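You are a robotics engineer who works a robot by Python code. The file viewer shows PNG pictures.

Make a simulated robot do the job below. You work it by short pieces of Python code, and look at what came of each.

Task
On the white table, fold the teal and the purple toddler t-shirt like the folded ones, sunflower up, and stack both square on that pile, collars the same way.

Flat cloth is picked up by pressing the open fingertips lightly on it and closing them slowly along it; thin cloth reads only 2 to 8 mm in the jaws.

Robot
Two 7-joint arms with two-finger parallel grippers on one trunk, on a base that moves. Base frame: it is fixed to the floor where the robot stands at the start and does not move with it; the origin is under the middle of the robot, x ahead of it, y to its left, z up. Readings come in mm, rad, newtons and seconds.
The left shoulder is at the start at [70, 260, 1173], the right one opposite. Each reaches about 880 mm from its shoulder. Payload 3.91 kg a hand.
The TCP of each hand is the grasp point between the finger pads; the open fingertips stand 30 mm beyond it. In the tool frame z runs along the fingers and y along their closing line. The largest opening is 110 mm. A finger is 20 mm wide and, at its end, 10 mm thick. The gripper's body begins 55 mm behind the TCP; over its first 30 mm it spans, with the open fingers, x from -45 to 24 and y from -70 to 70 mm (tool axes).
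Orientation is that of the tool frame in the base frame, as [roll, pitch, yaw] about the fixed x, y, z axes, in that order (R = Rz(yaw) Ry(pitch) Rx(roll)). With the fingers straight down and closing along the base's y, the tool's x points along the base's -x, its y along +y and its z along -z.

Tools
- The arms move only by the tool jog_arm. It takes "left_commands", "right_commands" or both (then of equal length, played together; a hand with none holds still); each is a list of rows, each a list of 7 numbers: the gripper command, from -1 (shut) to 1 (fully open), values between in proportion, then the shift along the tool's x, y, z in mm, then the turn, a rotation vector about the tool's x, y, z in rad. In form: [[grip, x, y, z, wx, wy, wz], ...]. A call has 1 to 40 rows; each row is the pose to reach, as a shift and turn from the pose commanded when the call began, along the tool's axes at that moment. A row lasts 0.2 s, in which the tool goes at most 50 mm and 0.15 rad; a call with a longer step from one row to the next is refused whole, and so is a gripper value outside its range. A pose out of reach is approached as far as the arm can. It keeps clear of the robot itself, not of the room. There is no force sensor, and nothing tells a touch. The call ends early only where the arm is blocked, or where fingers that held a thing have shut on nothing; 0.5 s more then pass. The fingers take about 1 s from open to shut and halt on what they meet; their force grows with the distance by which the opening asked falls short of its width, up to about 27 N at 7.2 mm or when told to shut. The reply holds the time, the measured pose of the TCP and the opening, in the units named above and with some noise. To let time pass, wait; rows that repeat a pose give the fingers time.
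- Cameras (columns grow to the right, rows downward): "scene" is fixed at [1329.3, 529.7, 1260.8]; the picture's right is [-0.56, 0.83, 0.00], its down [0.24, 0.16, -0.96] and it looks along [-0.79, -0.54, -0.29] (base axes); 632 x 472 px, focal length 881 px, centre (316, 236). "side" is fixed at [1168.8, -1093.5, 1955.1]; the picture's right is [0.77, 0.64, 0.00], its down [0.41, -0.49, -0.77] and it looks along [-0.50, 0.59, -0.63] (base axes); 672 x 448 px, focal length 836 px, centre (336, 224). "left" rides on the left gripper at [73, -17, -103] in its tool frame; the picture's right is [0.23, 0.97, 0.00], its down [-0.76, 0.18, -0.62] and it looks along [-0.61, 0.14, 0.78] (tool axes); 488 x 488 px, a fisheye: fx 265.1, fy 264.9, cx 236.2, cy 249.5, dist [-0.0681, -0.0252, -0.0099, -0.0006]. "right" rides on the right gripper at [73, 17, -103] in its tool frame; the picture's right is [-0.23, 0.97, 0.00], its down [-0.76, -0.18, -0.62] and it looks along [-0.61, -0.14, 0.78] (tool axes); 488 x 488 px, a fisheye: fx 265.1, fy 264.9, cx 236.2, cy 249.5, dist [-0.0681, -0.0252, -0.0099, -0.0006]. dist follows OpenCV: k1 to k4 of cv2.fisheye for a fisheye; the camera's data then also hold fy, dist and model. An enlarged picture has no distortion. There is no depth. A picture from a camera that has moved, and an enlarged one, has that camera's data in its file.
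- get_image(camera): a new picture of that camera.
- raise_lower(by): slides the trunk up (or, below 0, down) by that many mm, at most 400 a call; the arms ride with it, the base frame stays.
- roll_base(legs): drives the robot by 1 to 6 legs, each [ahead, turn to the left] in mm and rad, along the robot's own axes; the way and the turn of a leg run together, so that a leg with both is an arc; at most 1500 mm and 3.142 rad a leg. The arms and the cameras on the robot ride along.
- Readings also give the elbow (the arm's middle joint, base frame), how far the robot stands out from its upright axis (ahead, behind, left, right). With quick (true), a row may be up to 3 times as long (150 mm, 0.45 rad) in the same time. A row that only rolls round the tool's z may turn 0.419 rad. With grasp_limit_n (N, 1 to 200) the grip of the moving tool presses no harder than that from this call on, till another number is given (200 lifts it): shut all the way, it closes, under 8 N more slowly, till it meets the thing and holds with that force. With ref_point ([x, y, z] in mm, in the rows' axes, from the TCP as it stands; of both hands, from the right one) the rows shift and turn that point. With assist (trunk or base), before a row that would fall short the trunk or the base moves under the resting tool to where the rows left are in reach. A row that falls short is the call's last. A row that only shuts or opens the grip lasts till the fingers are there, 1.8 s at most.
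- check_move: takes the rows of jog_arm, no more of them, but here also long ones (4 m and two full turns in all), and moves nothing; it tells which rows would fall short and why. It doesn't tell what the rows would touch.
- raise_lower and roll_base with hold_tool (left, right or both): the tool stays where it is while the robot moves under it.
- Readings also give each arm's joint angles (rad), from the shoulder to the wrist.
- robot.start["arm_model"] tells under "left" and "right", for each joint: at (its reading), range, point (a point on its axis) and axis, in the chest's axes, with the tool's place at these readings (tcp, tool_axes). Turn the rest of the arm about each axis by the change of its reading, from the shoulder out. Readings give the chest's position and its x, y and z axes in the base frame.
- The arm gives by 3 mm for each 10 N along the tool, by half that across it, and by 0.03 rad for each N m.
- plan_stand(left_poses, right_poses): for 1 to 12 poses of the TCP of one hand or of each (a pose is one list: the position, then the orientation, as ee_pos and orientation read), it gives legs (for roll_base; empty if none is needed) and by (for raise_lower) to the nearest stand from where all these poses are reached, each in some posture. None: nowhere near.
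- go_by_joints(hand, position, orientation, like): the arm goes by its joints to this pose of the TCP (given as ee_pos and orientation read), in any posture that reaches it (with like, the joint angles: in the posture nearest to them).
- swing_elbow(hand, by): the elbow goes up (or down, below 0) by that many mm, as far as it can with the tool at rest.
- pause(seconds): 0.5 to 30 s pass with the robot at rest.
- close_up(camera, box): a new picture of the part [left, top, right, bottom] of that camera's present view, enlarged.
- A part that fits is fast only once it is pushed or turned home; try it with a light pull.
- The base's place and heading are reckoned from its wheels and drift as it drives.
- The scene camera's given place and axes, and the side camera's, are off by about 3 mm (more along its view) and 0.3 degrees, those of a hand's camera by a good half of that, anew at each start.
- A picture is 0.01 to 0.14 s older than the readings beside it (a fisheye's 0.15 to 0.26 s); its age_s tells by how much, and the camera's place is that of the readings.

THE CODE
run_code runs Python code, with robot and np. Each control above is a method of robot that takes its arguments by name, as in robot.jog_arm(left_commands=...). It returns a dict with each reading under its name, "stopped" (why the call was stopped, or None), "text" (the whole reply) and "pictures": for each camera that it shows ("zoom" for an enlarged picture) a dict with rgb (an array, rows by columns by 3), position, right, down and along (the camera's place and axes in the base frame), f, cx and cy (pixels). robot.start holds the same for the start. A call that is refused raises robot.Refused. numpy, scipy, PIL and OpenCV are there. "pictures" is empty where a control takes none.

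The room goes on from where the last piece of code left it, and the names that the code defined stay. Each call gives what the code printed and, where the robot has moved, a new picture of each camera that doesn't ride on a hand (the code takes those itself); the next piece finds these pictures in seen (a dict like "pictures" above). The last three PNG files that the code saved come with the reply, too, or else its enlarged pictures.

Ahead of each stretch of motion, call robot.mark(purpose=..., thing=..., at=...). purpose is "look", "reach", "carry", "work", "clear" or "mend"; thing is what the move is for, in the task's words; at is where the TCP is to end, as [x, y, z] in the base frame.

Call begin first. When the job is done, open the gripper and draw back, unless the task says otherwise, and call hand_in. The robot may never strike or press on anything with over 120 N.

Request:
begin()

```text
The code runs in /workdir/runs/start0.
t: 0.0
left_ee_pos: [610.2, 168.3, 1102.4]
left_orientation: [-3.142, -0.002, -3.14]
left_opening: 110.0
left_joint angles: [2.203, 0.14, -2.244, 1.25, -1.244, 0.768, 2.594]
left_elbow: [386.0, 289.0, 1381.0]
right_ee_pos: [418.9, -320.6, 1124.1]
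right_orientation: [3.142, 0.0, 3.142]
right_opening: 110.0
right_joint angles: [-0.468, 2.466, 0.737, 2.15, -1.119, 0.649, 2.84]
right_elbow: [229.0, -481.0, 1438.0]
trunk travel left (down, up): [-683.0, 257.0]
robot x, y, heading: [0.4, -1.7, 0.003]
stands out: [660.0, 280.0, 370.0, 560.0]
chest position: [0.2, -0.1, 1172.9]
chest axes: [[1.0, 0.0, -0.0002], [0.0, 1.0, 0.0001], [0.0002, -0.0001, 1.0]]
at 0 s; pictures: scene, side
```

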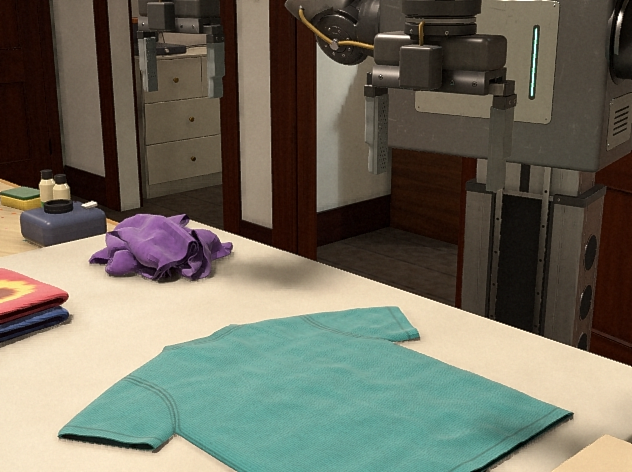

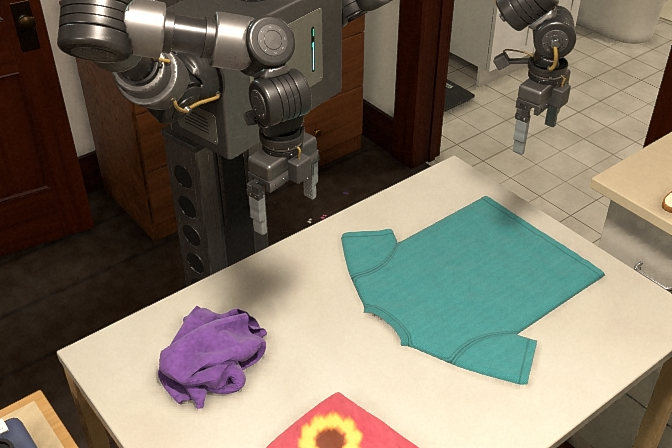

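```python
from PIL import Image
import json
print(robot.start.keys())
print(robot.start['text'])
print(robot.start['arm_model'])
def save(p,name,scale=1):
    im=Image.fromarray(p['rgb'])
    if scale!=1: im=im.resize((int(im.width*scale),int(im.height*scale)),Image.LANCZOS)
    im.save(name)
L=robot.get_image(camera='left'); R=robot.get_image(camera='right')
print(L['text']); print({k:v for k,v in L['pictures']['left'].items() if k!='rgb'})
save(L['pictures']['left'],'l.png',2); save(R['pictures']['right'],'r.png',2)
print([m for m in dir(robot) if not m.startswith('_')])
```

```text
dict_keys(['stopped', 'text', 't', 'left_ee_pos', 'left_orientation', 'left_opening', 'left_joint angles', 'left_elbow', 'right_ee_pos', 'right_orientation', 'right_opening', 'right_joint angles', 'right_elbow', 'trunk travel left (down, up)', 'robot x, y, heading', 'stands out', 'chest position', 'chest axes', 'pictures', 'arm_model'])
t: 0.0
left_ee_pos: [610.2, 168.3, 1102.4]
left_orientation: [-3.142, -0.002, -3.14]
left_opening: 110.0
left_joint angles: [2.203, 0.14, -2.244, 1.25, -1.244, 0.768, 2.594]
left_elbow: [386.0, 289.0, 1381.0]
right_ee_pos: [418.9, -320.6, 1124.1]
right_orientation: [3.142, 0.0, 3.142]
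right_opening: 110.0
right_joint angles: [-0.468, 2.466, 0.737, 2.15, -1.119, 0.649, 2.84]
right_elbow: [229.0, -481.0, 1438.0]
trunk travel left (down, up): [-683.0, 257.0]
robot x, y, heading: [0.4, -1.7, 0.003]
stands out: [660.0, 280.0, 370.0, 560.0]
chest position: [0.2, -0.1, 1172.9]
chest axes: [[1.0, 0.0, -0.0002], [0.0, 1.0, 0.0001], [0.0002, -0.0001, 1.0]]
{'left': {'at': [2.20261, 0.13998, -2.24397, 1.24983, -1.24372, 0.7676, 2.59286], 'range': [[-1.15192, 2.96706], [-0.40143, 2.56563], [-2.56563, 2.56563], [0.03491, 2.51327], [-1.46608, 1.46608], [-2.00713, 2.00713], [-3.00197, 3.00197]], 'point': [[69.8, 187.9, 0.1], [69.8, 260.2, 0.1], [160.5, 276.1, 66.5], [386.3, 289.0, 207.8], [564.3, 140.4, 175.6], [610.1, 168.5, 119.7], [610.1, 168.5, 64.7]], 'axis': [[0.0, -1.0, 0.0001], [-0.5908, 0.0001, 0.8068], [-0.7989, -0.1395, -0.585], [0.3917, 0.6174, -0.6822], [-0.6142, -0.3766, -0.6935], [-0.5228, 0.8524, 0.0002], [0.0013, 0.0006, 1.0]], 'slides': [False, False, False, False, False, False, False], 'tcp': [609.9, 168.4, -70.3], 'tool_axes': [[-1.0, -0.0015, 0.0013], [-0.0015, 1.0, -0.0006], [-0.0013, -0.0006, -1.0]]}, 'right': {'at': [-0.46757, 2.4658, 0.73583, 2.1499, -1.11858, 0.64926, 2.84017], 'range': [[-1.15192, 2.96706], [-0.40143, 2.56563], [-2.56563, 2.56563], [0.03491, 2.51327], [-1.46608, 1.46608], [-2.00713, 2.00713], [-3.00197, 3.00197]], 'point': [[69.8, -187.7, 0.1], [69.8, -260.1, 0.1], [109.7, -331.1, 79.2], [229.2, -480.5, 264.9], [373.4, -306.7, 203.2], [418.3, -320.6, 141.5], [418.3, -320.6, 86.5]], 'axis': [[0.0, -1.0, 0.0001], [-0.8927, 0.0, 0.4506], [0.3516, -0.6255, 0.6965], [-0.3903, 0.5783, 0.7164], [0.7599, -0.237, 0.6053], [0.297, 0.9549, 0.001], [0.0012, 0.0006, -1.0]], 'slides': [False, False, False, False, False, False, False], 'tcp':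 [418.5, -320.5, -48.5], 'tool_axes': [[-1.0, 0.0002, -0.0012], [0.0002, 1.0, 0.0006], [0.0012, 0.0006, -1.0]]}}
taken
{'position': array([ 538.1,  152.1, 1206. ]), 'right': array([-2.292e-01,  9.734e-01, -4.000e-04]), 'down': array([0.7621, 0.1797, 0.622 ]), 'along': array([ 0.6055,  0.1423, -0.783 ]), 'f': 265.1, 'cx': 236.2, 'cy': 249.5, 'fy': 264.9, 'dist': array([-0.0681, -0.0252, -0.0099, -0.0006]), 'model': 'fisheye', 'age_s': 0.248}
['Refused', 'start']
at 0 s; pictures: l.png, r.png
```

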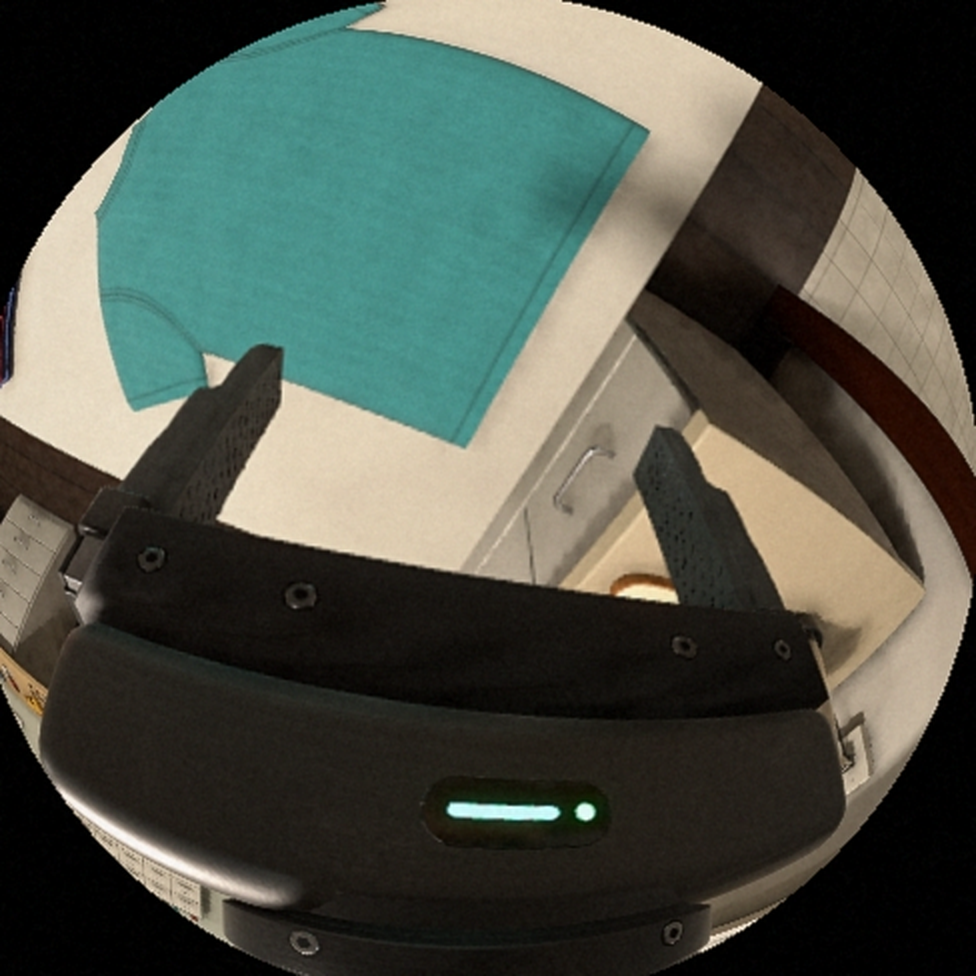

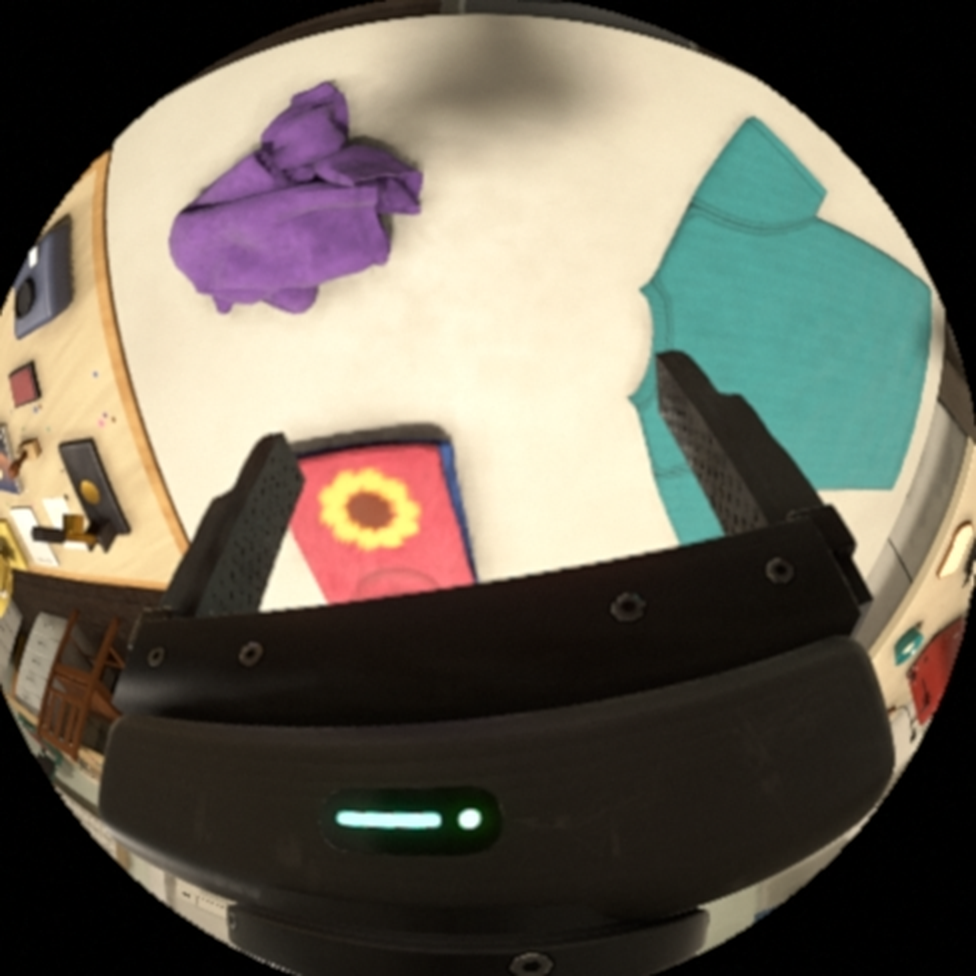

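```python
import cv2
from scipy.spatial.transform import Rotation as Rot
def ray(p,u,v):
    if p.get('model')=='fisheye':
        K=np.array([[p['f'],0,p['cx']],[0,p['fy'],p['cy']],[0,0,1.]])
        x=(u-p['cx'])/p['f']; y=(v-p['cy'])/p['fy']; td=np.hypot(x,y); k=p['dist']
        th=td
        for _ in range(30):
            t2=th*th
            f=th*(1+k[0]*t2+k[1]*t2**2+k[2]*t2**3+k[3]*t2**4)-td
            df=1+3*k[0]*t2+5*k[1]*t2**2+7*k[2]*t2**3+9*k[3]*t2**4
            th-=f/df
        s=np.sin(th)/max(td,1e-9)
        d=x*s*np.array(p['right'])+y*s*np.array(p['down'])+np.cos(th)*np.array(p['along'])
    else:
        d=(u-p['cx'])/p['f']*np.array(p['right'])+(v-p['cy'])/p.get('fy',p['f'])*np.array(p['down'])+np.array(p['along'])
    return np.array(p['position'],float),d/np.linalg.norm(d)
def onz(p,u,v,z):
    o,d=ray(p,u,v); return o+d*(z-o[2])/d[2]
def proj(p,X):
    X=np.asarray(X,float)-np.array(p['position'])
    x=X@np.array(p['right']); y=X@np.array(p['down']); z=X@np.array(p['along'])
    if p.get('model')=='fisheye':
        r=np.hypot(x,y); th=np.arctan2(r,z); k=p['dist']; t2=th*th
        td=th*(1+k[0]*t2+k[1]*t2**2+k[2]*t2**3+k[3]*t2**4)
        s=td/np.maximum(r,1e-9)
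        u=p['cx']+p['f']*x*s; v=p['cy']+p['fy']*y*s
        bad=th>1.25
    else:
        u=p['cx']+p['f']*x/z; v=p['cy']+p.get('fy',p['f'])*y/z; bad=z<=0
    return np.stack([np.where(bad,-1e4,u),np.where(bad,-1e4,v)],-1)
def tri(obs):
    A=np.zeros((3,3));b=np.zeros(3)
    rs=[ray(*o) for o in obs]
    for o,d in rs:
        M=np.eye(3)-np.outer(d,d);A+=M;b+=M@o
    X=np.linalg.solve(A,b)
    return X,[round(float(np.linalg.norm(np.cross(X-o,d))),1) for o,d in rs]
S0=robot.start['pictures']; L0=L['pictures']['left']; R0=R['pictures']['right']
for k in S0: print({a:b for a,b in S0[k].items() if a!='rgb'})
save(S0['scene'],'scene.png',2); save(S0['side'],'side.png',2)
```

```text
{'position': array([1329.3,  529.7, 1260.8]), 'right': array([-0.5646,  0.8254,  0.    ]), 'down': array([ 0.2364,  0.1617, -0.9581]), 'along': array([-0.7908, -0.5409, -0.2864]), 'f': 880.8, 'cx': 316.0, 'cy': 236.0, 'age_s': 0.029}
{'position': array([ 346.6, -304. , 1227.8]), 'right': array([2.268e-01, 9.739e-01, 7.000e-04]), 'down': array([ 0.761 , -0.1777,  0.6239]), 'along': array([ 0.6078, -0.1411, -0.7814]), 'f': 265.1, 'cx': 236.2, 'cy': 249.5, 'fy': 264.9, 'dist': array([-0.0681, -0.0252, -0.0099, -0.0006]), 'model': 'fisheye', 'age_s': 0.205}
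{'position': array([ 538.1,  152.1, 1206. ]), 'right': array([-2.292e-01,  9.734e-01, -4.000e-04]), 'down': array([0.7621, 0.1797, 0.622 ]), 'along': array([ 0.6055,  0.1423, -0.783 ]), 'f': 265.1, 'cx': 236.2, 'cy': 249.5, 'fy': 264.9, 'dist': array([-0.0681, -0.0252, -0.0099, -0.0006]), 'model': 'fisheye', 'age_s': 0.248}
{'position': array([ 1168.8, -1093.5,  1955.1]), 'right': array([0.7674, 0.6412, 0.    ]), 'down': array([ 0.4062, -0.4862, -0.7737]), 'along': array([-0.4961,  0.5937, -0.6336]), 'f': 836.0, 'cx': 336.0, 'cy': 224.0, 'age_s': 0.022}
at 0 s; pictures: scene.png, side.png
```

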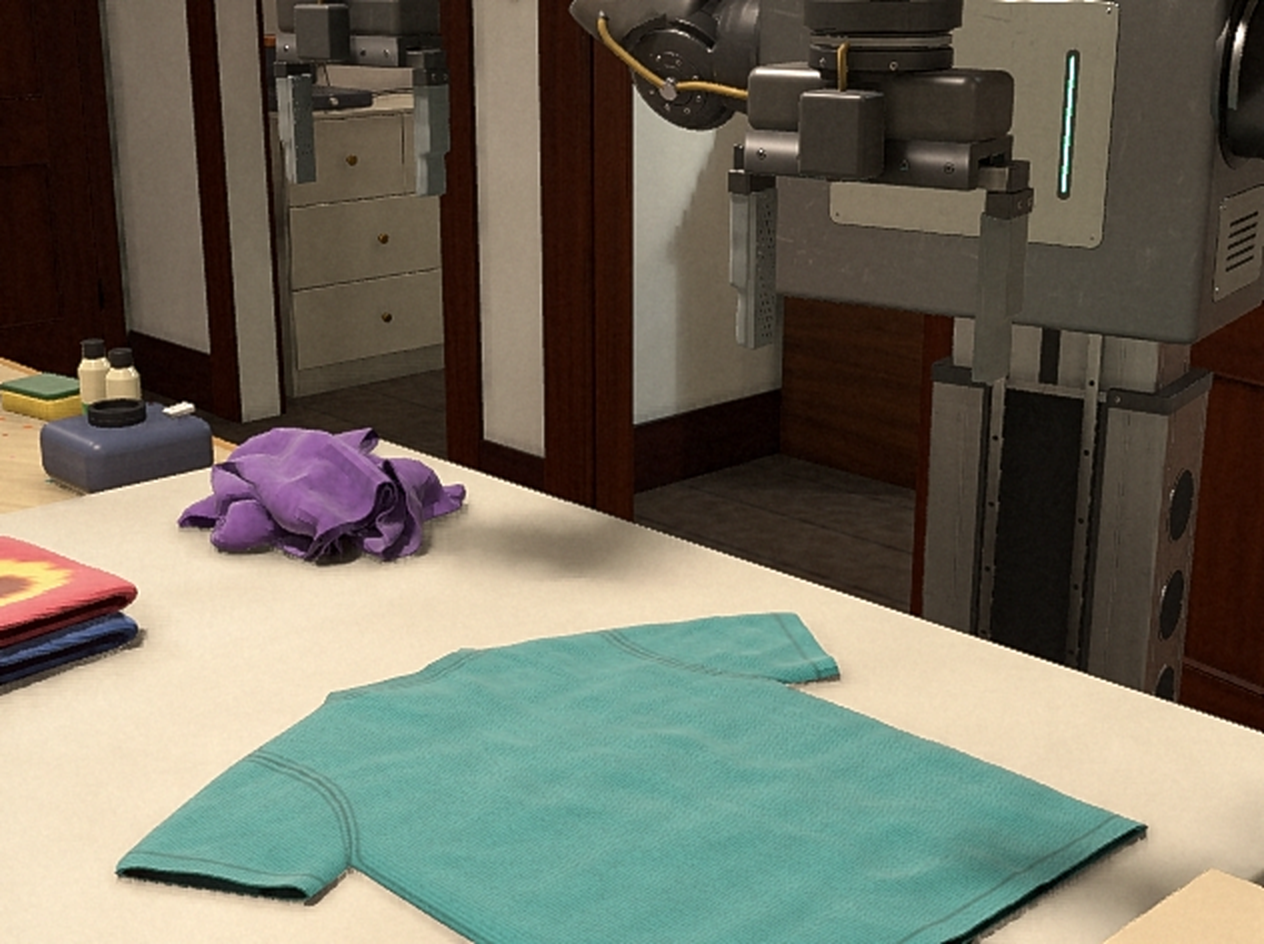

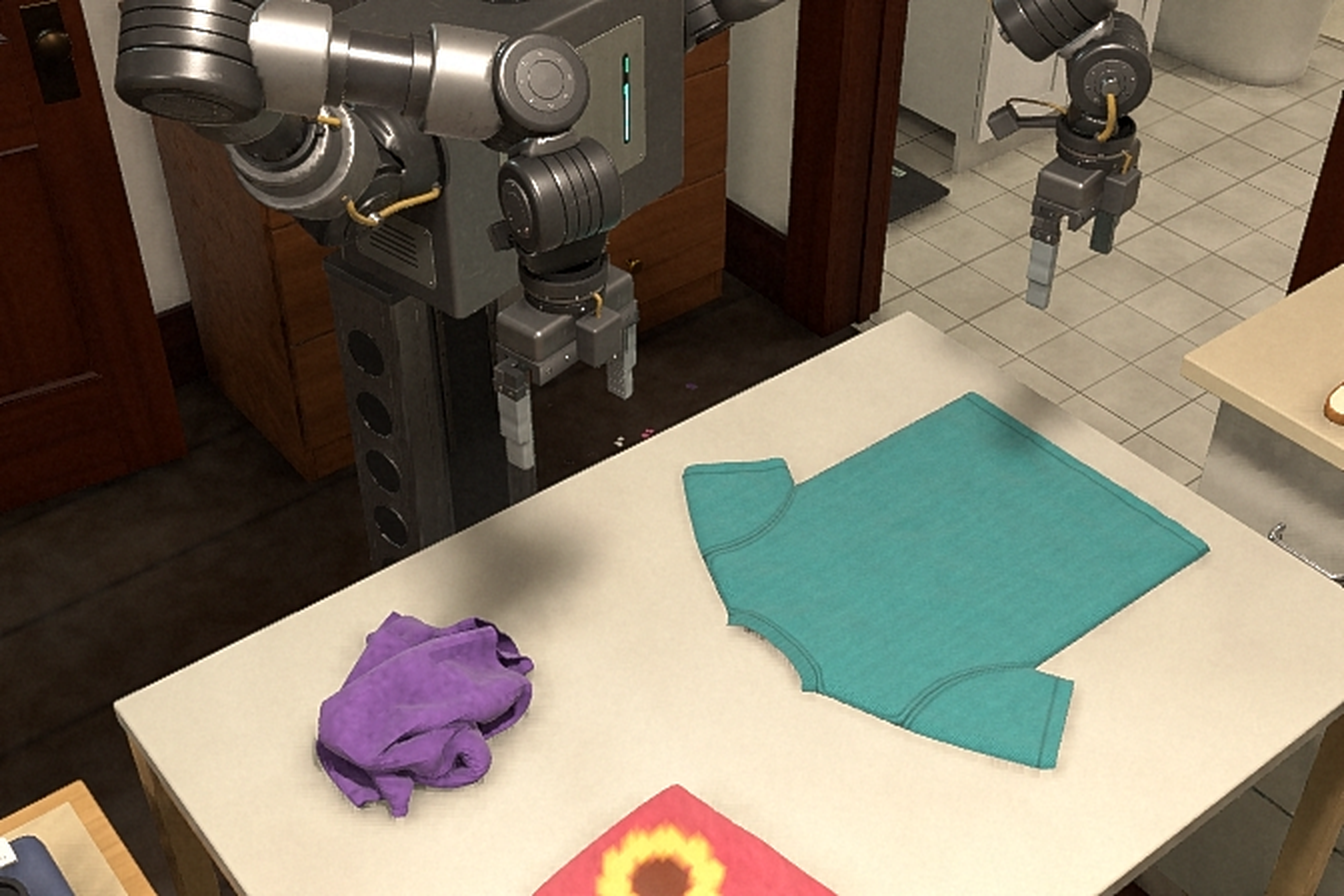

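```python
sc=S0['scene']; sd=S0['side']
def h(p,u,v): return (p,u/2-0.25,v/2-0.25)
pts={
'hem near':[h(sc,1146,826),h(sd,971,392),h(L0,650,130)],
'sleeve near top':[h(sc,793,613),h(sd,684,467),h(R0,752,117)],
'sleeve near bot':[h(sc,838,672),h(sd,782,458),h(R0,826,192)],
'sleeve far top':[h(sc,117,869),h(sd,1054,767),h(L0,134,411)],
'sleeve far bot':[h(sc,310,897),h(sd,1073,681)],
'neck near':[h(sc,462,649),h(sd,729,623),h(R0,641,289)],
'neck far':[h(sc,331,693),h(sd,804,690),h(R0,629,398),h(L0,96,215)],
'hem far':[h(sd,1209,547),h(L0,465,447),h(R0,893,488)],
'pile corner':[h(sc,136,590),h(sd,676,785),h(R0,440,445)],
}
for k,o in pts.items():
    X,e=tri(o); print(k,X.round(1),e)
```

```text
hem near [466.5 274.4 806.8] [1.1, 2.2, 2.0]
sleeve near top [305.2 -38.2 808.4] [4.1, 4.0, 7.1]
sleeve near bot [378.3  38.9 809.4] [2.5, 5.0, 5.4]
sleeve far top [ 812.6 -141.8  807.7] [1.4, 1.8, 1.9]
sleeve far bot [774.6 -42.9 807.8] [1.8, 1.8]
neck near [ 483.7 -189.   808.1] [1.6, 2.0, 2.3]
neck far [ 589.8 -209.2  806.2] [2.3, 2.0, 3.3, 4.3]
hem far [787.8 204.2 809.9] [1.4, 0.6, 1.2]
pile corner [ 585.  -389.8  837.7] [1.5, 0.5, 1.3]
at 0 s; pictures: none, as the robot has not moved
```

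```python
from PIL import ImageDraw
def ortho(p,z,xr=(150,1000),yr=(-850,450),s=1.0,grid=50,marks=()):
    # picture: up = +x, left = +y (as seen by robot)
    xs=np.arange(xr[1],xr[0],-1/s); ys=np.arange(yr[1],yr[0],-1/s)
    Y,X=np.meshgrid(ys,xs)
    P=np.stack([X,Y,np.full_like(X,z)],-1)
    uv=proj(p,P).astype(np.float32)
    im=cv2.remap(p['rgb'],uv[...,0],uv[...,1],cv2.INTER_CUBIC)
    im=Image.fromarray(im); d=ImageDraw.Draw(im,'RGBA')
    if grid:
        for x in range(int(np.ceil(xr[0]/grid)*grid),int(xr[1]),grid):
            v=(xr[1]-x)*s; d.line([(0,v),(im.width,v)],fill=(0,0,255,70 if x%(2*grid)==0 else 30)); d.text((2,v-10),str(x),fill=(255,0,0,255))
        for y in range(int(np.ceil(yr[0]/grid)*grid),int(yr[1]),grid):
            u=(yr[1]-y)*s; d.line([(u,0),(u,im.height)],fill=(0,0,255,70 if y%(2*grid)==0 else 30)); d.text((u+2,2),str(y),fill=(255,0,0,255))
    for m in marks:
        u=(yr[1]-m[1])*s; v=(xr[1]-m[0])*s; d.ellipse([u-3,v-3,u+3,v+3],outline=(255,0,0,255))
    return im
ortho(sd,806).save('o1.png'); ortho(R0,838,xr=(400,900),yr=(-750,-250),s=2).save('o2.png'); ortho(L0,808).save('o3.png')
```

```text
at 0 s; pictures: o1.png, o2.png, o3.png
```

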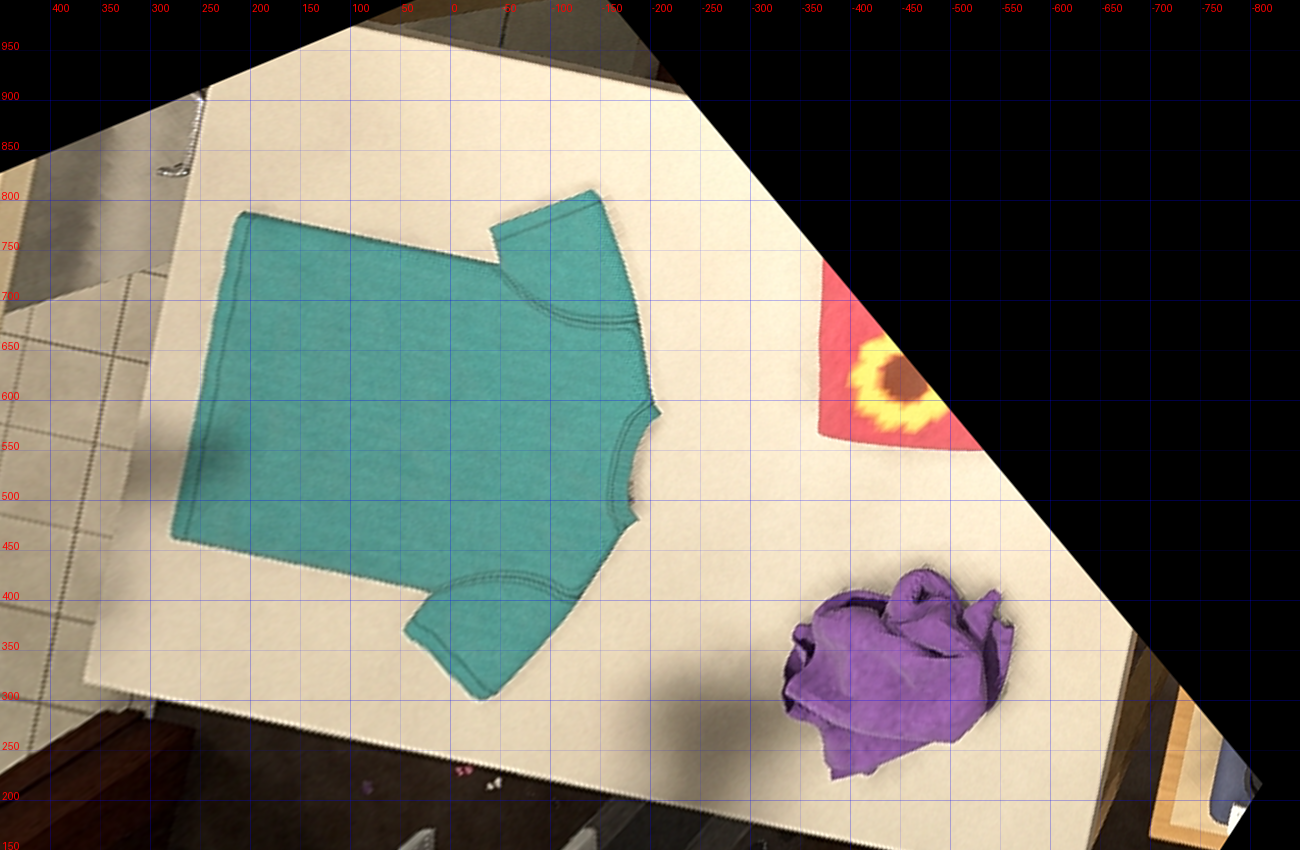

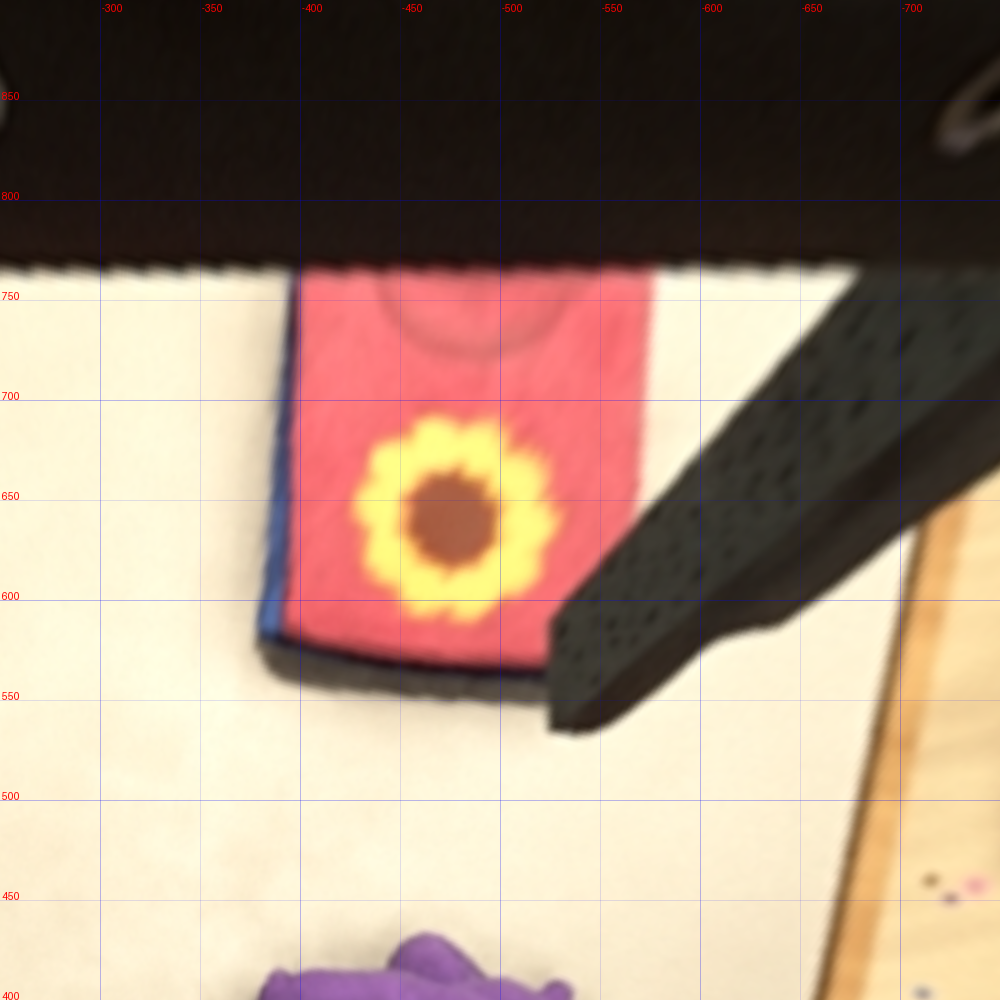

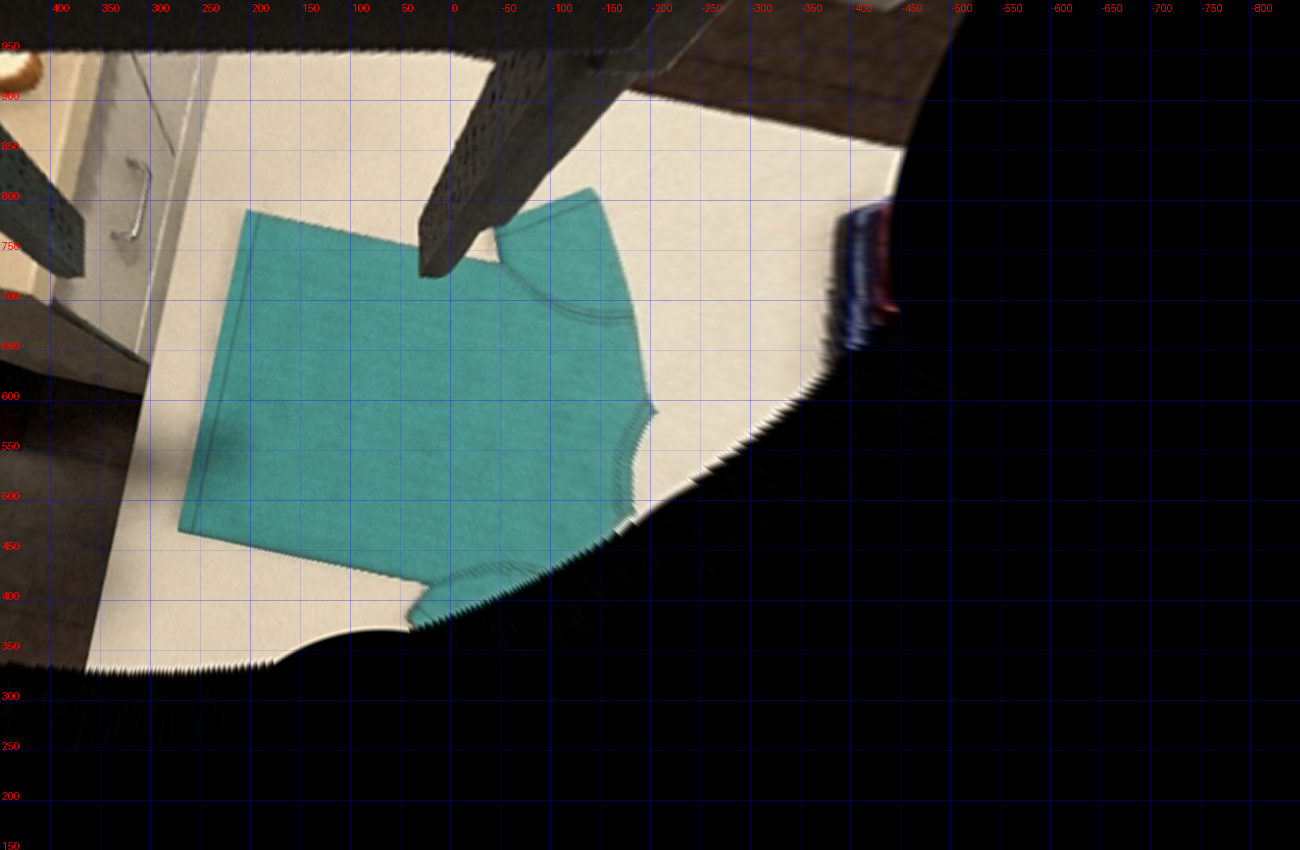

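```python
z1=robot.close_up(camera='scene',box=[0,250,110,360])['pictures']['zoom']
z2=robot.close_up(camera='scene',box=[80,180,250,310])['pictures']['zoom']
z3=robot.close_up(camera='side',box=[145,290,285,420])['pictures']['zoom']
print(z1['rgb'].shape)
```

```text
(472, 632, 3)
at 0 s; pictures: 004_zoom.png, 005_zoom.png, 006_zoom.png
```

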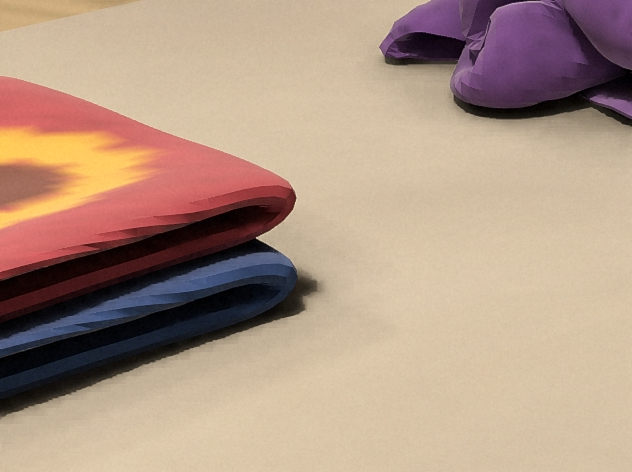

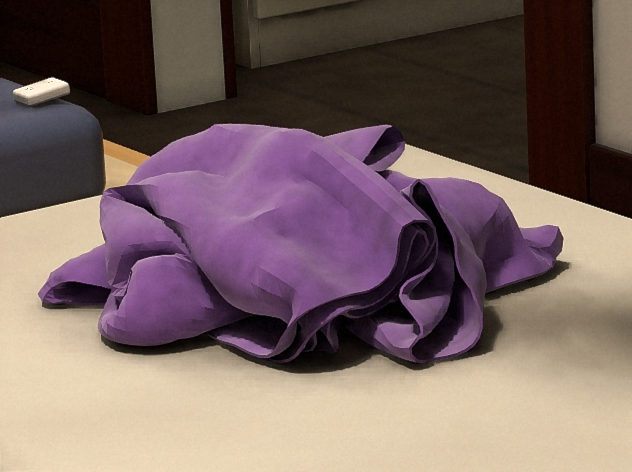

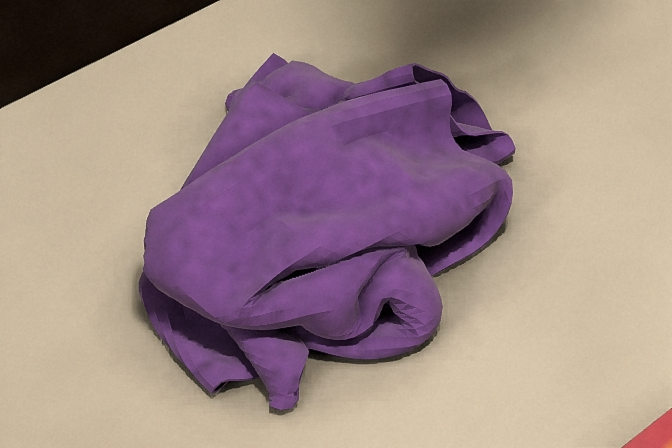

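```python
z4=robot.close_up(camera='right',box=[70,30,230,170])['pictures']['zoom']
z5=robot.close_up(camera='right',box=[130,200,260,320])['pictures']['zoom']
z6=robot.close_up(camera='side',box=[340,280,440,370])['pictures']['zoom']
```

```text
at 0 s; pictures: 007_zoom.png, 008_zoom.png, 009_zoom.png
```

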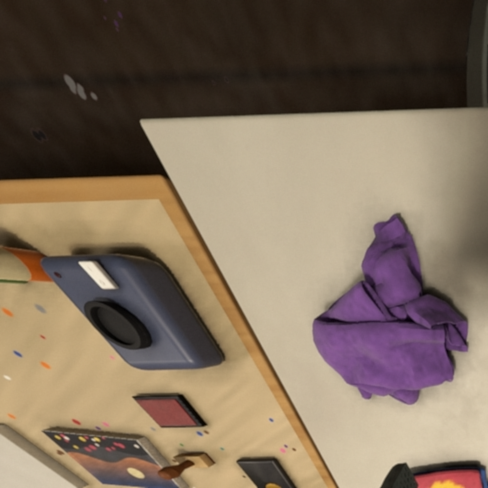

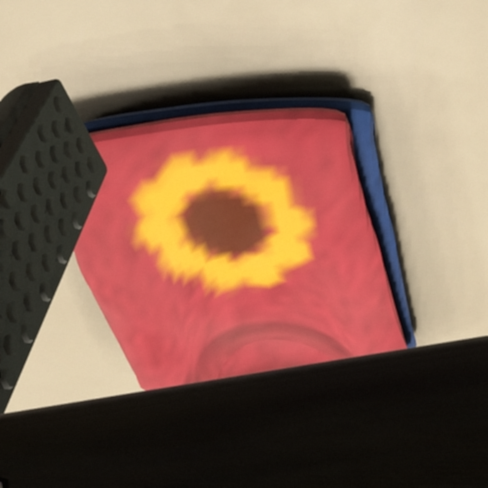

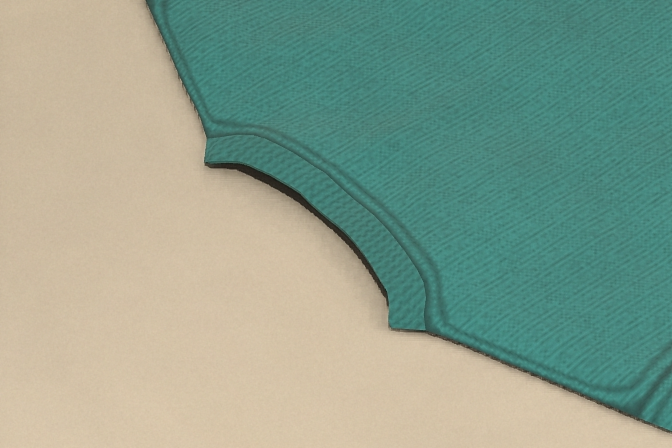

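```python
AM=robot.start['arm_model']
for k in ['left','right']:
    P=np.array(AM[k]['point']); print(k,np.linalg.norm(P[3]-P[1]),np.linalg.norm(P[5]-P[3]))
c1=onz(sd,911/2,311/2,802); c2=onz(sd,114/2,705/2,802); c3=onz(sd,1344/2,702/2,802); c4=onz(sd,1098/2,896/2,802)
print(c1,c2,c3,c4, np.degrees(np.arctan2(*(c1-c2)[[0,1]])))
# chest front
print('led top',tri([h(sc,1072,52),h(sd,627,57)]),'led bot',tri([h(sc,1063,195),h(sd,627,140)]))
print('chest right lower front', onz(sd,462/2,318/2,960))
def Rdown(yaw):  # yaw: heading of tool -x axis (0: closing along base y, camera toward the robot)
    return Rot.from_euler('z',yaw).as_matrix()@np.diag([-1.,1,-1])
def eul(R): return list(Rot.from_matrix(R).as_euler('xyz'))
TH=np.radians(-12.0)
ea=np.array([np.cos(TH),np.sin(TH),0]); eb=np.array([-np.sin(TH),np.cos(TH),0]); ez=np.array([0,0,1.])
def T(a,b,z): return a*ea+b*eb+z*ez
def Ti(X): X=np.asarray(X); return np.array([X@ea,X@eb,X[2]])
for k,o in pts.items(): print(k,Ti(tri(o)[0]).round(0))
for c in (c1,c2,c3,c4): print(Ti(c).round(0))
for yl,yr in [(0,0),(-90,90),(90,-90)]:
    lp=[list(T(a,345,830))+eul(Rdown(TH+np.radians(yl))) for a in (405,722)]
    rp=[list(T(a,50,830))+eul(Rdown(TH+np.radians(yr))) for a in (325,805)]
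    r=robot.plan_stand(left_poses=lp,right_poses=rp); print(yl,yr,r['text'])
```

```text
left 379.6590312372406 269.01356843103656
right 379.6097469770764 276.6846219073261
[320.08135691 373.02587326 802.        ] [ 111.85895725 -626.17900223  802.        ] [975.42757438 100.14445692 802.        ] [ 905.87521488 -234.00387597  802.        ] 11.771295947945777
led top (array([ 131.48539163,   76.22233761, 1189.69517066]), [1.3, 1.3]) led bot (array([ 128.7788577 ,   76.57793004, 1092.55190171]), [0.1, 0.1])
chest right lower front [  85.85434165 -137.40056214  960.        ]
hem near [399. 365. 807.]
sleeve near top [307.  26. 808.]
sleeve near bot [362. 117. 809.]
sleeve far top [824.  30. 808.]
sleeve far bot [767. 119. 808.]
neck near [512. -84. 808.]
neck far [620. -82. 806.]
hem far [728. 364. 810.]
pile corner [ 653. -260.  838.]
[236. 431. 802.]
[ 240. -589.  802.]
[933. 301. 802.]
[935. -41. 802.]
0 0 legs: [[0.0, -0.464], [167.7, 0.0], [0.0, 0.726]]
by: 0.0
-90 90 legs: [[225.0, 0.0]]
by: 200.0
90 -90 legs: [[150.0, 0.0]]
by: 0.0
at 0 s; pictures: scene, side
```

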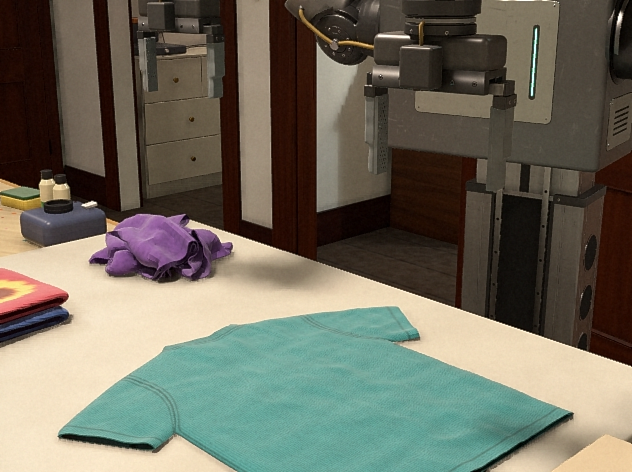

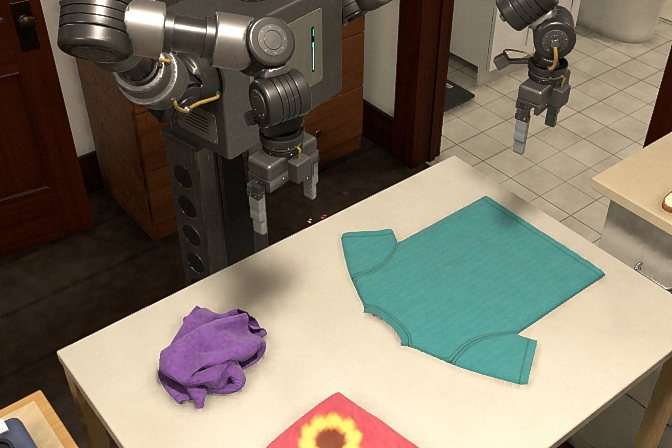

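```python
from scipy.optimize import least_squares
MD={k:{n:np.array(AM[k][n],float) for n in ('at','range','point','axis','tcp','tool_axes')} for k in ('left','right')}
def rod(a,t):
    a=a/np.linalg.norm(a);K=np.array([[0,-a[2],a[1]],[a[2],0,-a[0]],[-a[1],a[0],0]])
    return np.eye(3)+np.sin(t)*K+(1-np.cos(t))*K@K
def fk(k,q,full=False):
    m=MD[k];R=np.eye(3);t=np.zeros(3);ps=[];ax=[]
    for i in range(7):
        p=m['point'][i];ps.append(R@p+t);ax.append(R@m['axis'][i])
        Ri=rod(m['axis'][i],q[i]-m['at'][i]);ti=p-Ri@p
        t=R@ti+t;R=R@Ri
    pos=R@m['tcp']+t;Rt=R@m['tool_axes'].T
    return (pos,Rt,np.array(ps),np.array(ax)) if full else (pos,Rt)
def ik(k,pos,R,q0,iters=60,margin=0.03):
    m=MD[k];q=np.array(q0,float);lo=m['range'][:,0]+margin;hi=m['range'][:,1]-margin
    for it in range(iters):
        p,Rt,ps,ax=fk(k,q,True)
        e=np.r_[(pos-p)/300,Rot.from_matrix(R@Rt.T).as_rotvec()]
        if np.linalg.norm(e)<1e-3:break
        J=np.r_[np.cross(ax,p-ps).T/300,ax.T]
        w=np.ones(7)
        for _ in range(3):
            Jw=J*w;dq=w*(Jw.T@np.linalg.solve(Jw@Jw.T+0.002*np.eye(6),e))
            bad=((q<=lo+1e-6)&(dq<0))|((q>=hi-1e-6)&(dq>0))
            if not bad.any():break
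            w[bad]=0
        dq*=min(1,0.3/max(np.abs(dq).max(),1e-9));q=np.clip(q+dq,lo,hi)
    p,Rt=fk(k,q)
    return q,np.linalg.norm(pos-p),np.linalg.norm(Rot.from_matrix(R@Rt.T).as_rotvec())
rng=np.random.default_rng(0)
for k in MD:
    print(k)
    for zc in (1173,1073):
      for yaw in (0,90,-90):
        out=[]
        for y in (260,130,0,-130):
            y=y*(1 if k=='left' else -1);q=MD[k]['at'].copy();ok=[]
            for x in list(range(500,860,20)):
                q,e,er=ik(k,np.array([x,y,832-zc]),Rdown(np.radians(yaw)),q)
                if e<2:ok.append(x)
            out.append((y,max(ok) if ok else None))
        print(zc,yaw,out)
print('col',tri([h(sc,933,366),h(sd,397,297)]), onz(sc,1112/2,400/2,970))
```

```text
left
1173 0 [(260, 700), (130, 680), (0, 640), (-130, None)]
1173 90 [(260, 740), (130, 720), (0, 680), (-130, None)]
1173 -90 [(260, 700), (130, 680), (0, 640), (-130, None)]
1073 0 [(260, 700), (130, 700), (0, 660), (-130, None)]
1073 90 [(260, 760), (130, 740), (0, 700), (-130, None)]
1073 -90 [(260, 700), (130, 700), (0, 660), (-130, None)]
right
1173 0 [(-260, None), (-130, None), (0, None), (130, None)]
1173 90 [(-260, None), (-130, None), (0, None), (130, None)]
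1173 -90 [(-260, None), (-130, None), (0, None), (130, None)]
1073 0 [(-260, None), (-130, None), (0, None), (130, None)]
1073 90 [(-260, None), (-130, None), (0, None), (130, None)]
1073 -90 [(-260, None), (-130, None), (0, None), (130, None)]
col (array([ -59.07728735, -102.47220188,  907.48900635]), [1.5, 1.5]) [206.86448914 150.25848433 970.        ]
at 0 s; pictures: none, as the robot has not moved
```

```python
def iks(k,pos,R,n=30):
    m=MD[k];sol=[]
    for i in range(n):
        q0=rng.uniform(m['range'][:,0],m['range'][:,1])
        q,e,er=ik(k,pos,R,q0,100)
        if e<1.5 and er<0.01: sol.append(q)
    return sol
def marg(k,q): r=MD[k]['range']; return np.minimum(q-r[:,0],r[:,1]-q).min()
np.set_printoptions(precision=2,suppress=True,linewidth=160)
for k,s in (('left',1),('right',-1)):
  for yaw in (0,90,-90):
    for x in (300,500,700):
        sol=iks(k,np.array([x,150*s,832-1173.]),Rdown(np.radians(yaw)),16)
        sol.sort(key=lambda q:-marg(k,q))
        print(k,yaw,x,len(sol),[ (q.round(2).tolist(),fk(k,q,True)[2][3].round(0).tolist()) for q in sol[:1]])
```

```text
left 0 300 2 [([1.83, 0.07, -2.36, 2.47, -0.84, -0.38, -2.56], [442.0, 265.0, 76.0])]
left 0 500 3 [([1.5, 0.37, -1.73, 1.73, -1.4, -0.1, 2.93], [432.0, 369.0, -32.0])]
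left 0 700 1 [([1.53, -0.18, 2.54, 0.39, 1.01, 0.84, -2.06], [444.0, 210.0, -41.0])]
left 90 300 2 [([1.82, 0.08, -2.35, 2.47, -0.86, -0.37, -0.99], [442.0, 267.0, 74.0])]
left 90 500 3 [([1.77, 0.27, -2.2, 1.79, -0.97, 0.07, -1.66], [438.0, 337.0, 54.0])]
left 90 700 7 [([1.04, -0.12, 0.05, 0.67, -0.66, -1.74, 2.3], [409.0, 218.0, -164.0])]
left -90 300 1 [([1.92, -0.03, -2.51, 2.46, -0.63, -0.39, 2.12], [433.0, 229.0, 105.0])]
left -90 500 3 [([1.7, 0.31, -2.07, 1.78, -1.1, 0.03, 1.44], [437.0, 350.0, 31.0])]
left -90 700 4 [([0.97, -0.14, -0.11, 0.81, 0.03, -1.78, -1.42], [395.0, 203.0, -186.0])]
right 0 300 4 [([1.83, 0.07, -2.36, 2.47, -0.84, -0.38, -2.56], [442.0, -264.0, 77.0])]
right 0 500 3 [([1.47, 0.38, -1.69, 1.73, -1.43, -0.11, 2.92], [431.0, -370.0, -39.0])]
right 0 700 3 [([1.0, -0.13, 0.02, 0.75, -0.45, -1.77, 0.54], [402.0, -212.0, -177.0])]
right 90 300 2 [([1.91, -0.02, -2.5, 2.46, -0.65, -0.39, 2.12], [434.0, -232.0, 103.0])]
right 90 500 3 [([1.69, 0.31, -2.06, 1.77, -1.11, 0.02, 1.44], [437.0, -351.0, 29.0])]
right 90 700 6 [([1.14, -0.07, 0.0, 0.45, -0.93, -1.61, -0.57], [426.0, -232.0, -128.0])]
right -90 300 3 [([1.93, -0.05, -2.54, 2.46, -0.59, -0.39, -1.03], [431.0, -223.0, 110.0])]
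right -90 500 1 [([1.93, 0.11, -2.53, 1.82, -0.61, 0.15, -1.54], [433.0, -286.0, 108.0])]
right -90 700 7 [([1.0, -0.16, -0.21, 0.75, 0.46, -1.77, 1.37], [399.0, -193.0, -177.0])]
at 0 s; pictures: none, as the robot has not moved
```

```python
from scipy.spatial.transform import Slerp
ST=dict(robot.start)
CMD={k:[np.array(ST[k+'_ee_pos'],float),Rot.from_euler('xyz',ST[k+'_orientation']).as_matrix(),110.] for k in ('left','right')}
def meas(k,r=None):
    r=r or ST; return np.array(r[k+'_ee_pos'],float),Rot.from_euler('xyz',r[k+'_orientation']).as_matrix()
def upd(r,reset=()):
    for k,v in r.items():
        if k not in('pictures',): ST[k]=v
    for k in reset:
        p,R=meas(k); CMD[k][0]=p; CMD[k][1]=R
def brief(r=None):
    r=r or ST
    s='t=%.1f stopped=%s'%(r['t'],r['stopped'])
    for k in ('left','right'):
        p,R=meas(k); s+='\n %s tip(T)=%s err=%s open=%.1f q=%s'%(k,Ti(p+30*R[:,2]).round(1),(p-CMD[k][0]).round(1),ST[k+'_opening'],np.array(ST[k+'_joint angles']).round(2))
    s+='\n base %s chest %s'%(ST['robot x, y, heading'],ST['chest position'])
    print(s)
def ori(yaw,tilt=0,tdir=0):
    # yaw, tdir in degrees in the table frame; fingers lean to point toward heading tdir by tilt
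    R=Rdown(TH+np.radians(yaw)); a=TH+np.radians(tdir); d=np.array([np.cos(a),np.sin(a),0])
    return Rot.from_rotvec(np.cross([0,0,-1.],d)*np.radians(tilt)).as_matrix()@R
def W(tip,R,op):  # waypoint from fingertip middle (table frame)
    return (T(*tip)-30*R[:,2],R,float(op))
def seg(a,b,n,ease=False):
    sl=Slerp([0,1],Rot.from_matrix([a[1],b[1]])); out=[]
    ta=a[0]+30*a[1][:,2]; tb=b[0]+30*b[1][:,2]
    for i in range(1,n+1):
        s=i/n
        if ease: s=0.5*s+0.5*(0.5-0.5*np.cos(np.pi*s))
        R=sl(s).as_matrix(); out.append((ta+(tb-ta)*s-30*R[:,2],R,a[2]+(b[2]-a[2])*s))
    return out
def nst(a,b,v=38,w=0.11):
    return int(max(1,np.ceil(max(np.linalg.norm(a[0]-b[0])/v,Rot.from_matrix(a[1].T@b[1]).magnitude()/w))))
def rows(k,path):
    p0,R0_,_=CMD[k]
    return [[float(np.clip(op/55-1,-1,1))]+[float(x) for x in R0_.T@(p-p0)]+[float(x) for x in Rot.from_matrix(R0_.T@R).as_rotvec()] for p,R,op in path]
def check(l=None,r=None):
    kw={}
    if l: kw['left_commands']=rows('left',l)
    if r: kw['right_commands']=rows('right',r)
    t=robot.check_move(**kw)['text']; print(t); return t
def jog(l=None,r=None,quiet=False,**kw0):
    n=max(len(l or []),len(r or []))
    if l: l=l+[l[-1]]*(n-len(l))
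    if r: r=r+[r[-1]]*(n-len(r))
    for i in range(0,n,40):
        kw=dict(kw0)
        if l: kw['left_commands']=rows('left',l[i:i+40])
        if r: kw['right_commands']=rows('right',r[i:i+40])
        res=robot.jog_arm(**kw); upd(res)
        for k,pp in (('left',l),('right',r)):
            if pp:
                CMD[k]=list(pp[i:i+40][-1])
        if res['stopped']:
            print(res['text']); upd(res,[k for k,pp in (('left',l),('right',r)) if pp]); break
    if not quiet: brief()
    return res
def simpath(k,path,q0=None,base=None,zc=None,verbose=True):
    base=base if base is not None else ST['robot x, y, heading']; zc=zc or ST['chest position'][2]
    Rb=Rot.from_euler('z',base[2]).as_matrix(); o=np.array([base[0],base[1],zc])
    q=np.array(q0 if q0 is not None else ST[k+'_joint angles'],float); m=MD[k]; out=[]
    mid=m['range'].mean(1); half=(m['range'][:,1]-m['range'][:,0])/2
    for p,R,_ in path:
        for _i in range(3):
            pp,Rt,ps,ax=fk(k,q,True); J=np.r_[np.cross(ax,pp-ps).T/300,ax.T]
            g=-((q-mid)/half)**7/half; dq=(np.eye(7)-np.linalg.pinv(J)@J)@g*0.15
            dq*=min(1,0.08/max(np.abs(dq).max(),1e-9))
            q,e,er=ik(k,Rb.T@(p-o),Rb.T@R,np.clip(q+dq,m['range'][:,0]+.03,m['range'][:,1]-.03))
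        out.append((q.copy(),e,er,marg(k,q)))
    if verbose: print(k,'max err %.1f mm %.3f rad, min margin %.2f'%(max(o[1] for o in out),max(o[2] for o in out),min(o[3] for o in out)),'bad',[i for i,o in enumerate(out) if o[1]>2],'q0',out[0][0].round(2),'qend',out[-1][0].round(2))
    return out
ZT=802.
def arc(p0,p1,h,yaw,t0,t1,tdir,n,op=0):
    out=[];p0=np.array(p0,float);p1=np.array(p1,float)
    for i in range(1,n+1):
        s=i/n; ph=np.pi*s; c=0.5*(0.5-0.5*np.cos(ph))+0.5*s
        p=p0+(p1-p0)*c; p[2]+=h*np.sin(ph)**1.0
        out.append(W(p,ori(yaw,t0+(t1-t0)*s,tdir),op))
    return out
qup=np.array([1.9,0.2,-2.3,1.9,-0.9,0.1,1.4])
for base in ([0,0,0],[60,0,0],[120,0,0]):
  for zc in (1173,1090):
    print(base,zc)
    pl=[W((425,345,802),ori(-90),0)]+arc((425,345,802),(525,345,815),45,-90,0,35,180,10)+arc((525,345,815),(700,345,802),45,-90,35,0,180,10)+arc((700,345,802),(605,345,815),45,-90,0,35,0,10)
    pr=[W((345,45,802),ori(90),0)]+arc((345,45,802),(605,45,815),110,90,0,35,180,10)+arc((605,45,815),(785,45,802),45,90,35,0,180,10)+arc((785,45,802),(520,45,815),110,90,0,35,0,10)
    simpath('left',pl,qup,base,zc); simpath('right',pr,qup,base,zc)
```

```text
[0, 0, 0] 1173
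left max err 48.9 mm 0.181 rad, min margin 0.03 bad [8, 9, 10, 11, 12, 13, 14, 15, 16, 17, 18, 19, 20, 21] q0 [ 1.86  0.47 -2.38  1.91 -0.86  0.04  1.14] qend [ 1.5   0.6  -1.87  1.66 -0.79 -0.52  0.7 ]
right max err 72.8 mm 0.215 rad, min margin 0.03 bad [9, 10, 11, 12, 13, 14, 15, 16, 17, 18, 19, 20, 21, 22] q0 [ 1.76 -0.09 -2.11  2.11 -0.99 -0.11  2.33] qend [ 1.74 -0.15 -2.22  1.92 -1.28 -0.54  2.32]
[0, 0, 0] 1090
left max err 50.3 mm 0.147 rad, min margin 0.03 bad [8, 9, 10, 11, 12, 13, 14, 15, 16, 17, 18, 19, 20, 21] q0 [ 2.05  0.5  -2.34  1.99 -0.94  0.18  1.18] qend [ 1.76  0.58 -1.99  1.75 -0.86 -0.39  0.89]
right max err 73.6 mm 0.226 rad, min margin 0.03 bad [8, 9, 10, 11, 12, 13, 14, 15, 16, 17, 18, 19, 20, 21, 22] q0 [ 1.97 -0.05 -1.99  2.21 -0.99  0.08  2.4 ] qend [ 1.97 -0.13 -2.16  2.04 -1.26 -0.36  2.35]
[60, 0, 0] 1173
left max err 6.5 mm 0.024 rad, min margin 0.03 bad [10] q0 [ 1.86  0.51 -2.38  2.13 -0.87 -0.1   1.27] qend [ 1.52  0.66 -1.91  1.89 -0.84 -0.65  0.85]
right max err 25.7 mm 0.070 rad, min margin 0.03 bad [10, 11, 12, 13, 14, 15, 16, 17, 18, 19, 20] q0 [ 1.76 -0.2  -2.1   2.27 -1.01 -0.2   2.56] qend [ 1.78 -0.3  -2.29  2.11 -1.33 -0.53  2.66]
[60, 0, 0] 1090
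left max err 8.1 mm 0.030 rad, min margin 0.03 bad [10, 11, 16, 17] q0 [ 2.07  0.54 -2.32  2.22 -0.95  0.07  1.33] qend [ 1.76  0.65 -1.95  1.99 -0.97 -0.51  1.04]
right max err 25.3 mm 0.070 rad, min margin 0.03 bad [10, 13, 14, 15, 16, 17, 18, 19, 20] q0 [ 1.99 -0.15 -1.95  2.37 -0.97 -0.    2.64] qend [ 2.03 -0.26 -2.17  2.24 -1.28 -0.36  2.65]
[120, 0, 0] 1173
left max err 0.2 mm 0.000 rad, min margin 0.15 bad [] q0 [ 1.85  0.52 -2.39  2.33 -0.9  -0.25  1.42] qend [ 1.6   0.66 -2.06  2.11 -0.85 -0.77  1.04]
right max err 11.9 mm 0.052 rad, min margin 0.03 bad [30] q0 [ 1.75 -0.35 -2.09  2.39 -1.03 -0.29  2.83] qend [ 1.76 -0.37 -2.27  2.3  -1.44 -0.54  2.97]
[120, 0, 0] 1090
left max err 0.2 mm 0.000 rad, min margin 0.07 bad [] q0 [ 2.08  0.55 -2.31  2.44 -0.96 -0.04  1.5 ] qend [ 1.85  0.63 -2.09  2.22 -0.98 -0.61  1.26]
right max err 2.0 mm 0.004 rad, min margin 0.03 bad [] q0 [ 2.21 -0.37 -2.05  2.48 -0.66 -0.1   2.86] qend [ 2.   -0.37 -2.07  2.41 -1.44 -0.32  2.97]
at 0 s; pictures: none, as the robot has not moved
```

```python
z1=robot.close_up(camera='right',box=[140,0,340,60])['pictures']['zoom']
z2=robot.close_up(camera='side',box=[0,100,330,448])['pictures']['zoom']
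z3=robot.close_up(camera='scene',box=[420,130,632,380])['pictures']['zoom']
print({k:v for k,v in z1.items() if k!='rgb'})
```

```text
{'position': array([ 346.6, -304. , 1227.8]), 'right': array([0.23, 0.97, 0.  ]), 'down': array([ 0.76, -0.18,  0.62]), 'along': array([ 0.61, -0.14, -0.78]), 'f': 113.8, 'cx': 243.8, 'cy': 243.8, 'age_s': 0.205}
at 0 s; pictures: 014_zoom.png, 015_zoom.png, 016_zoom.png
```

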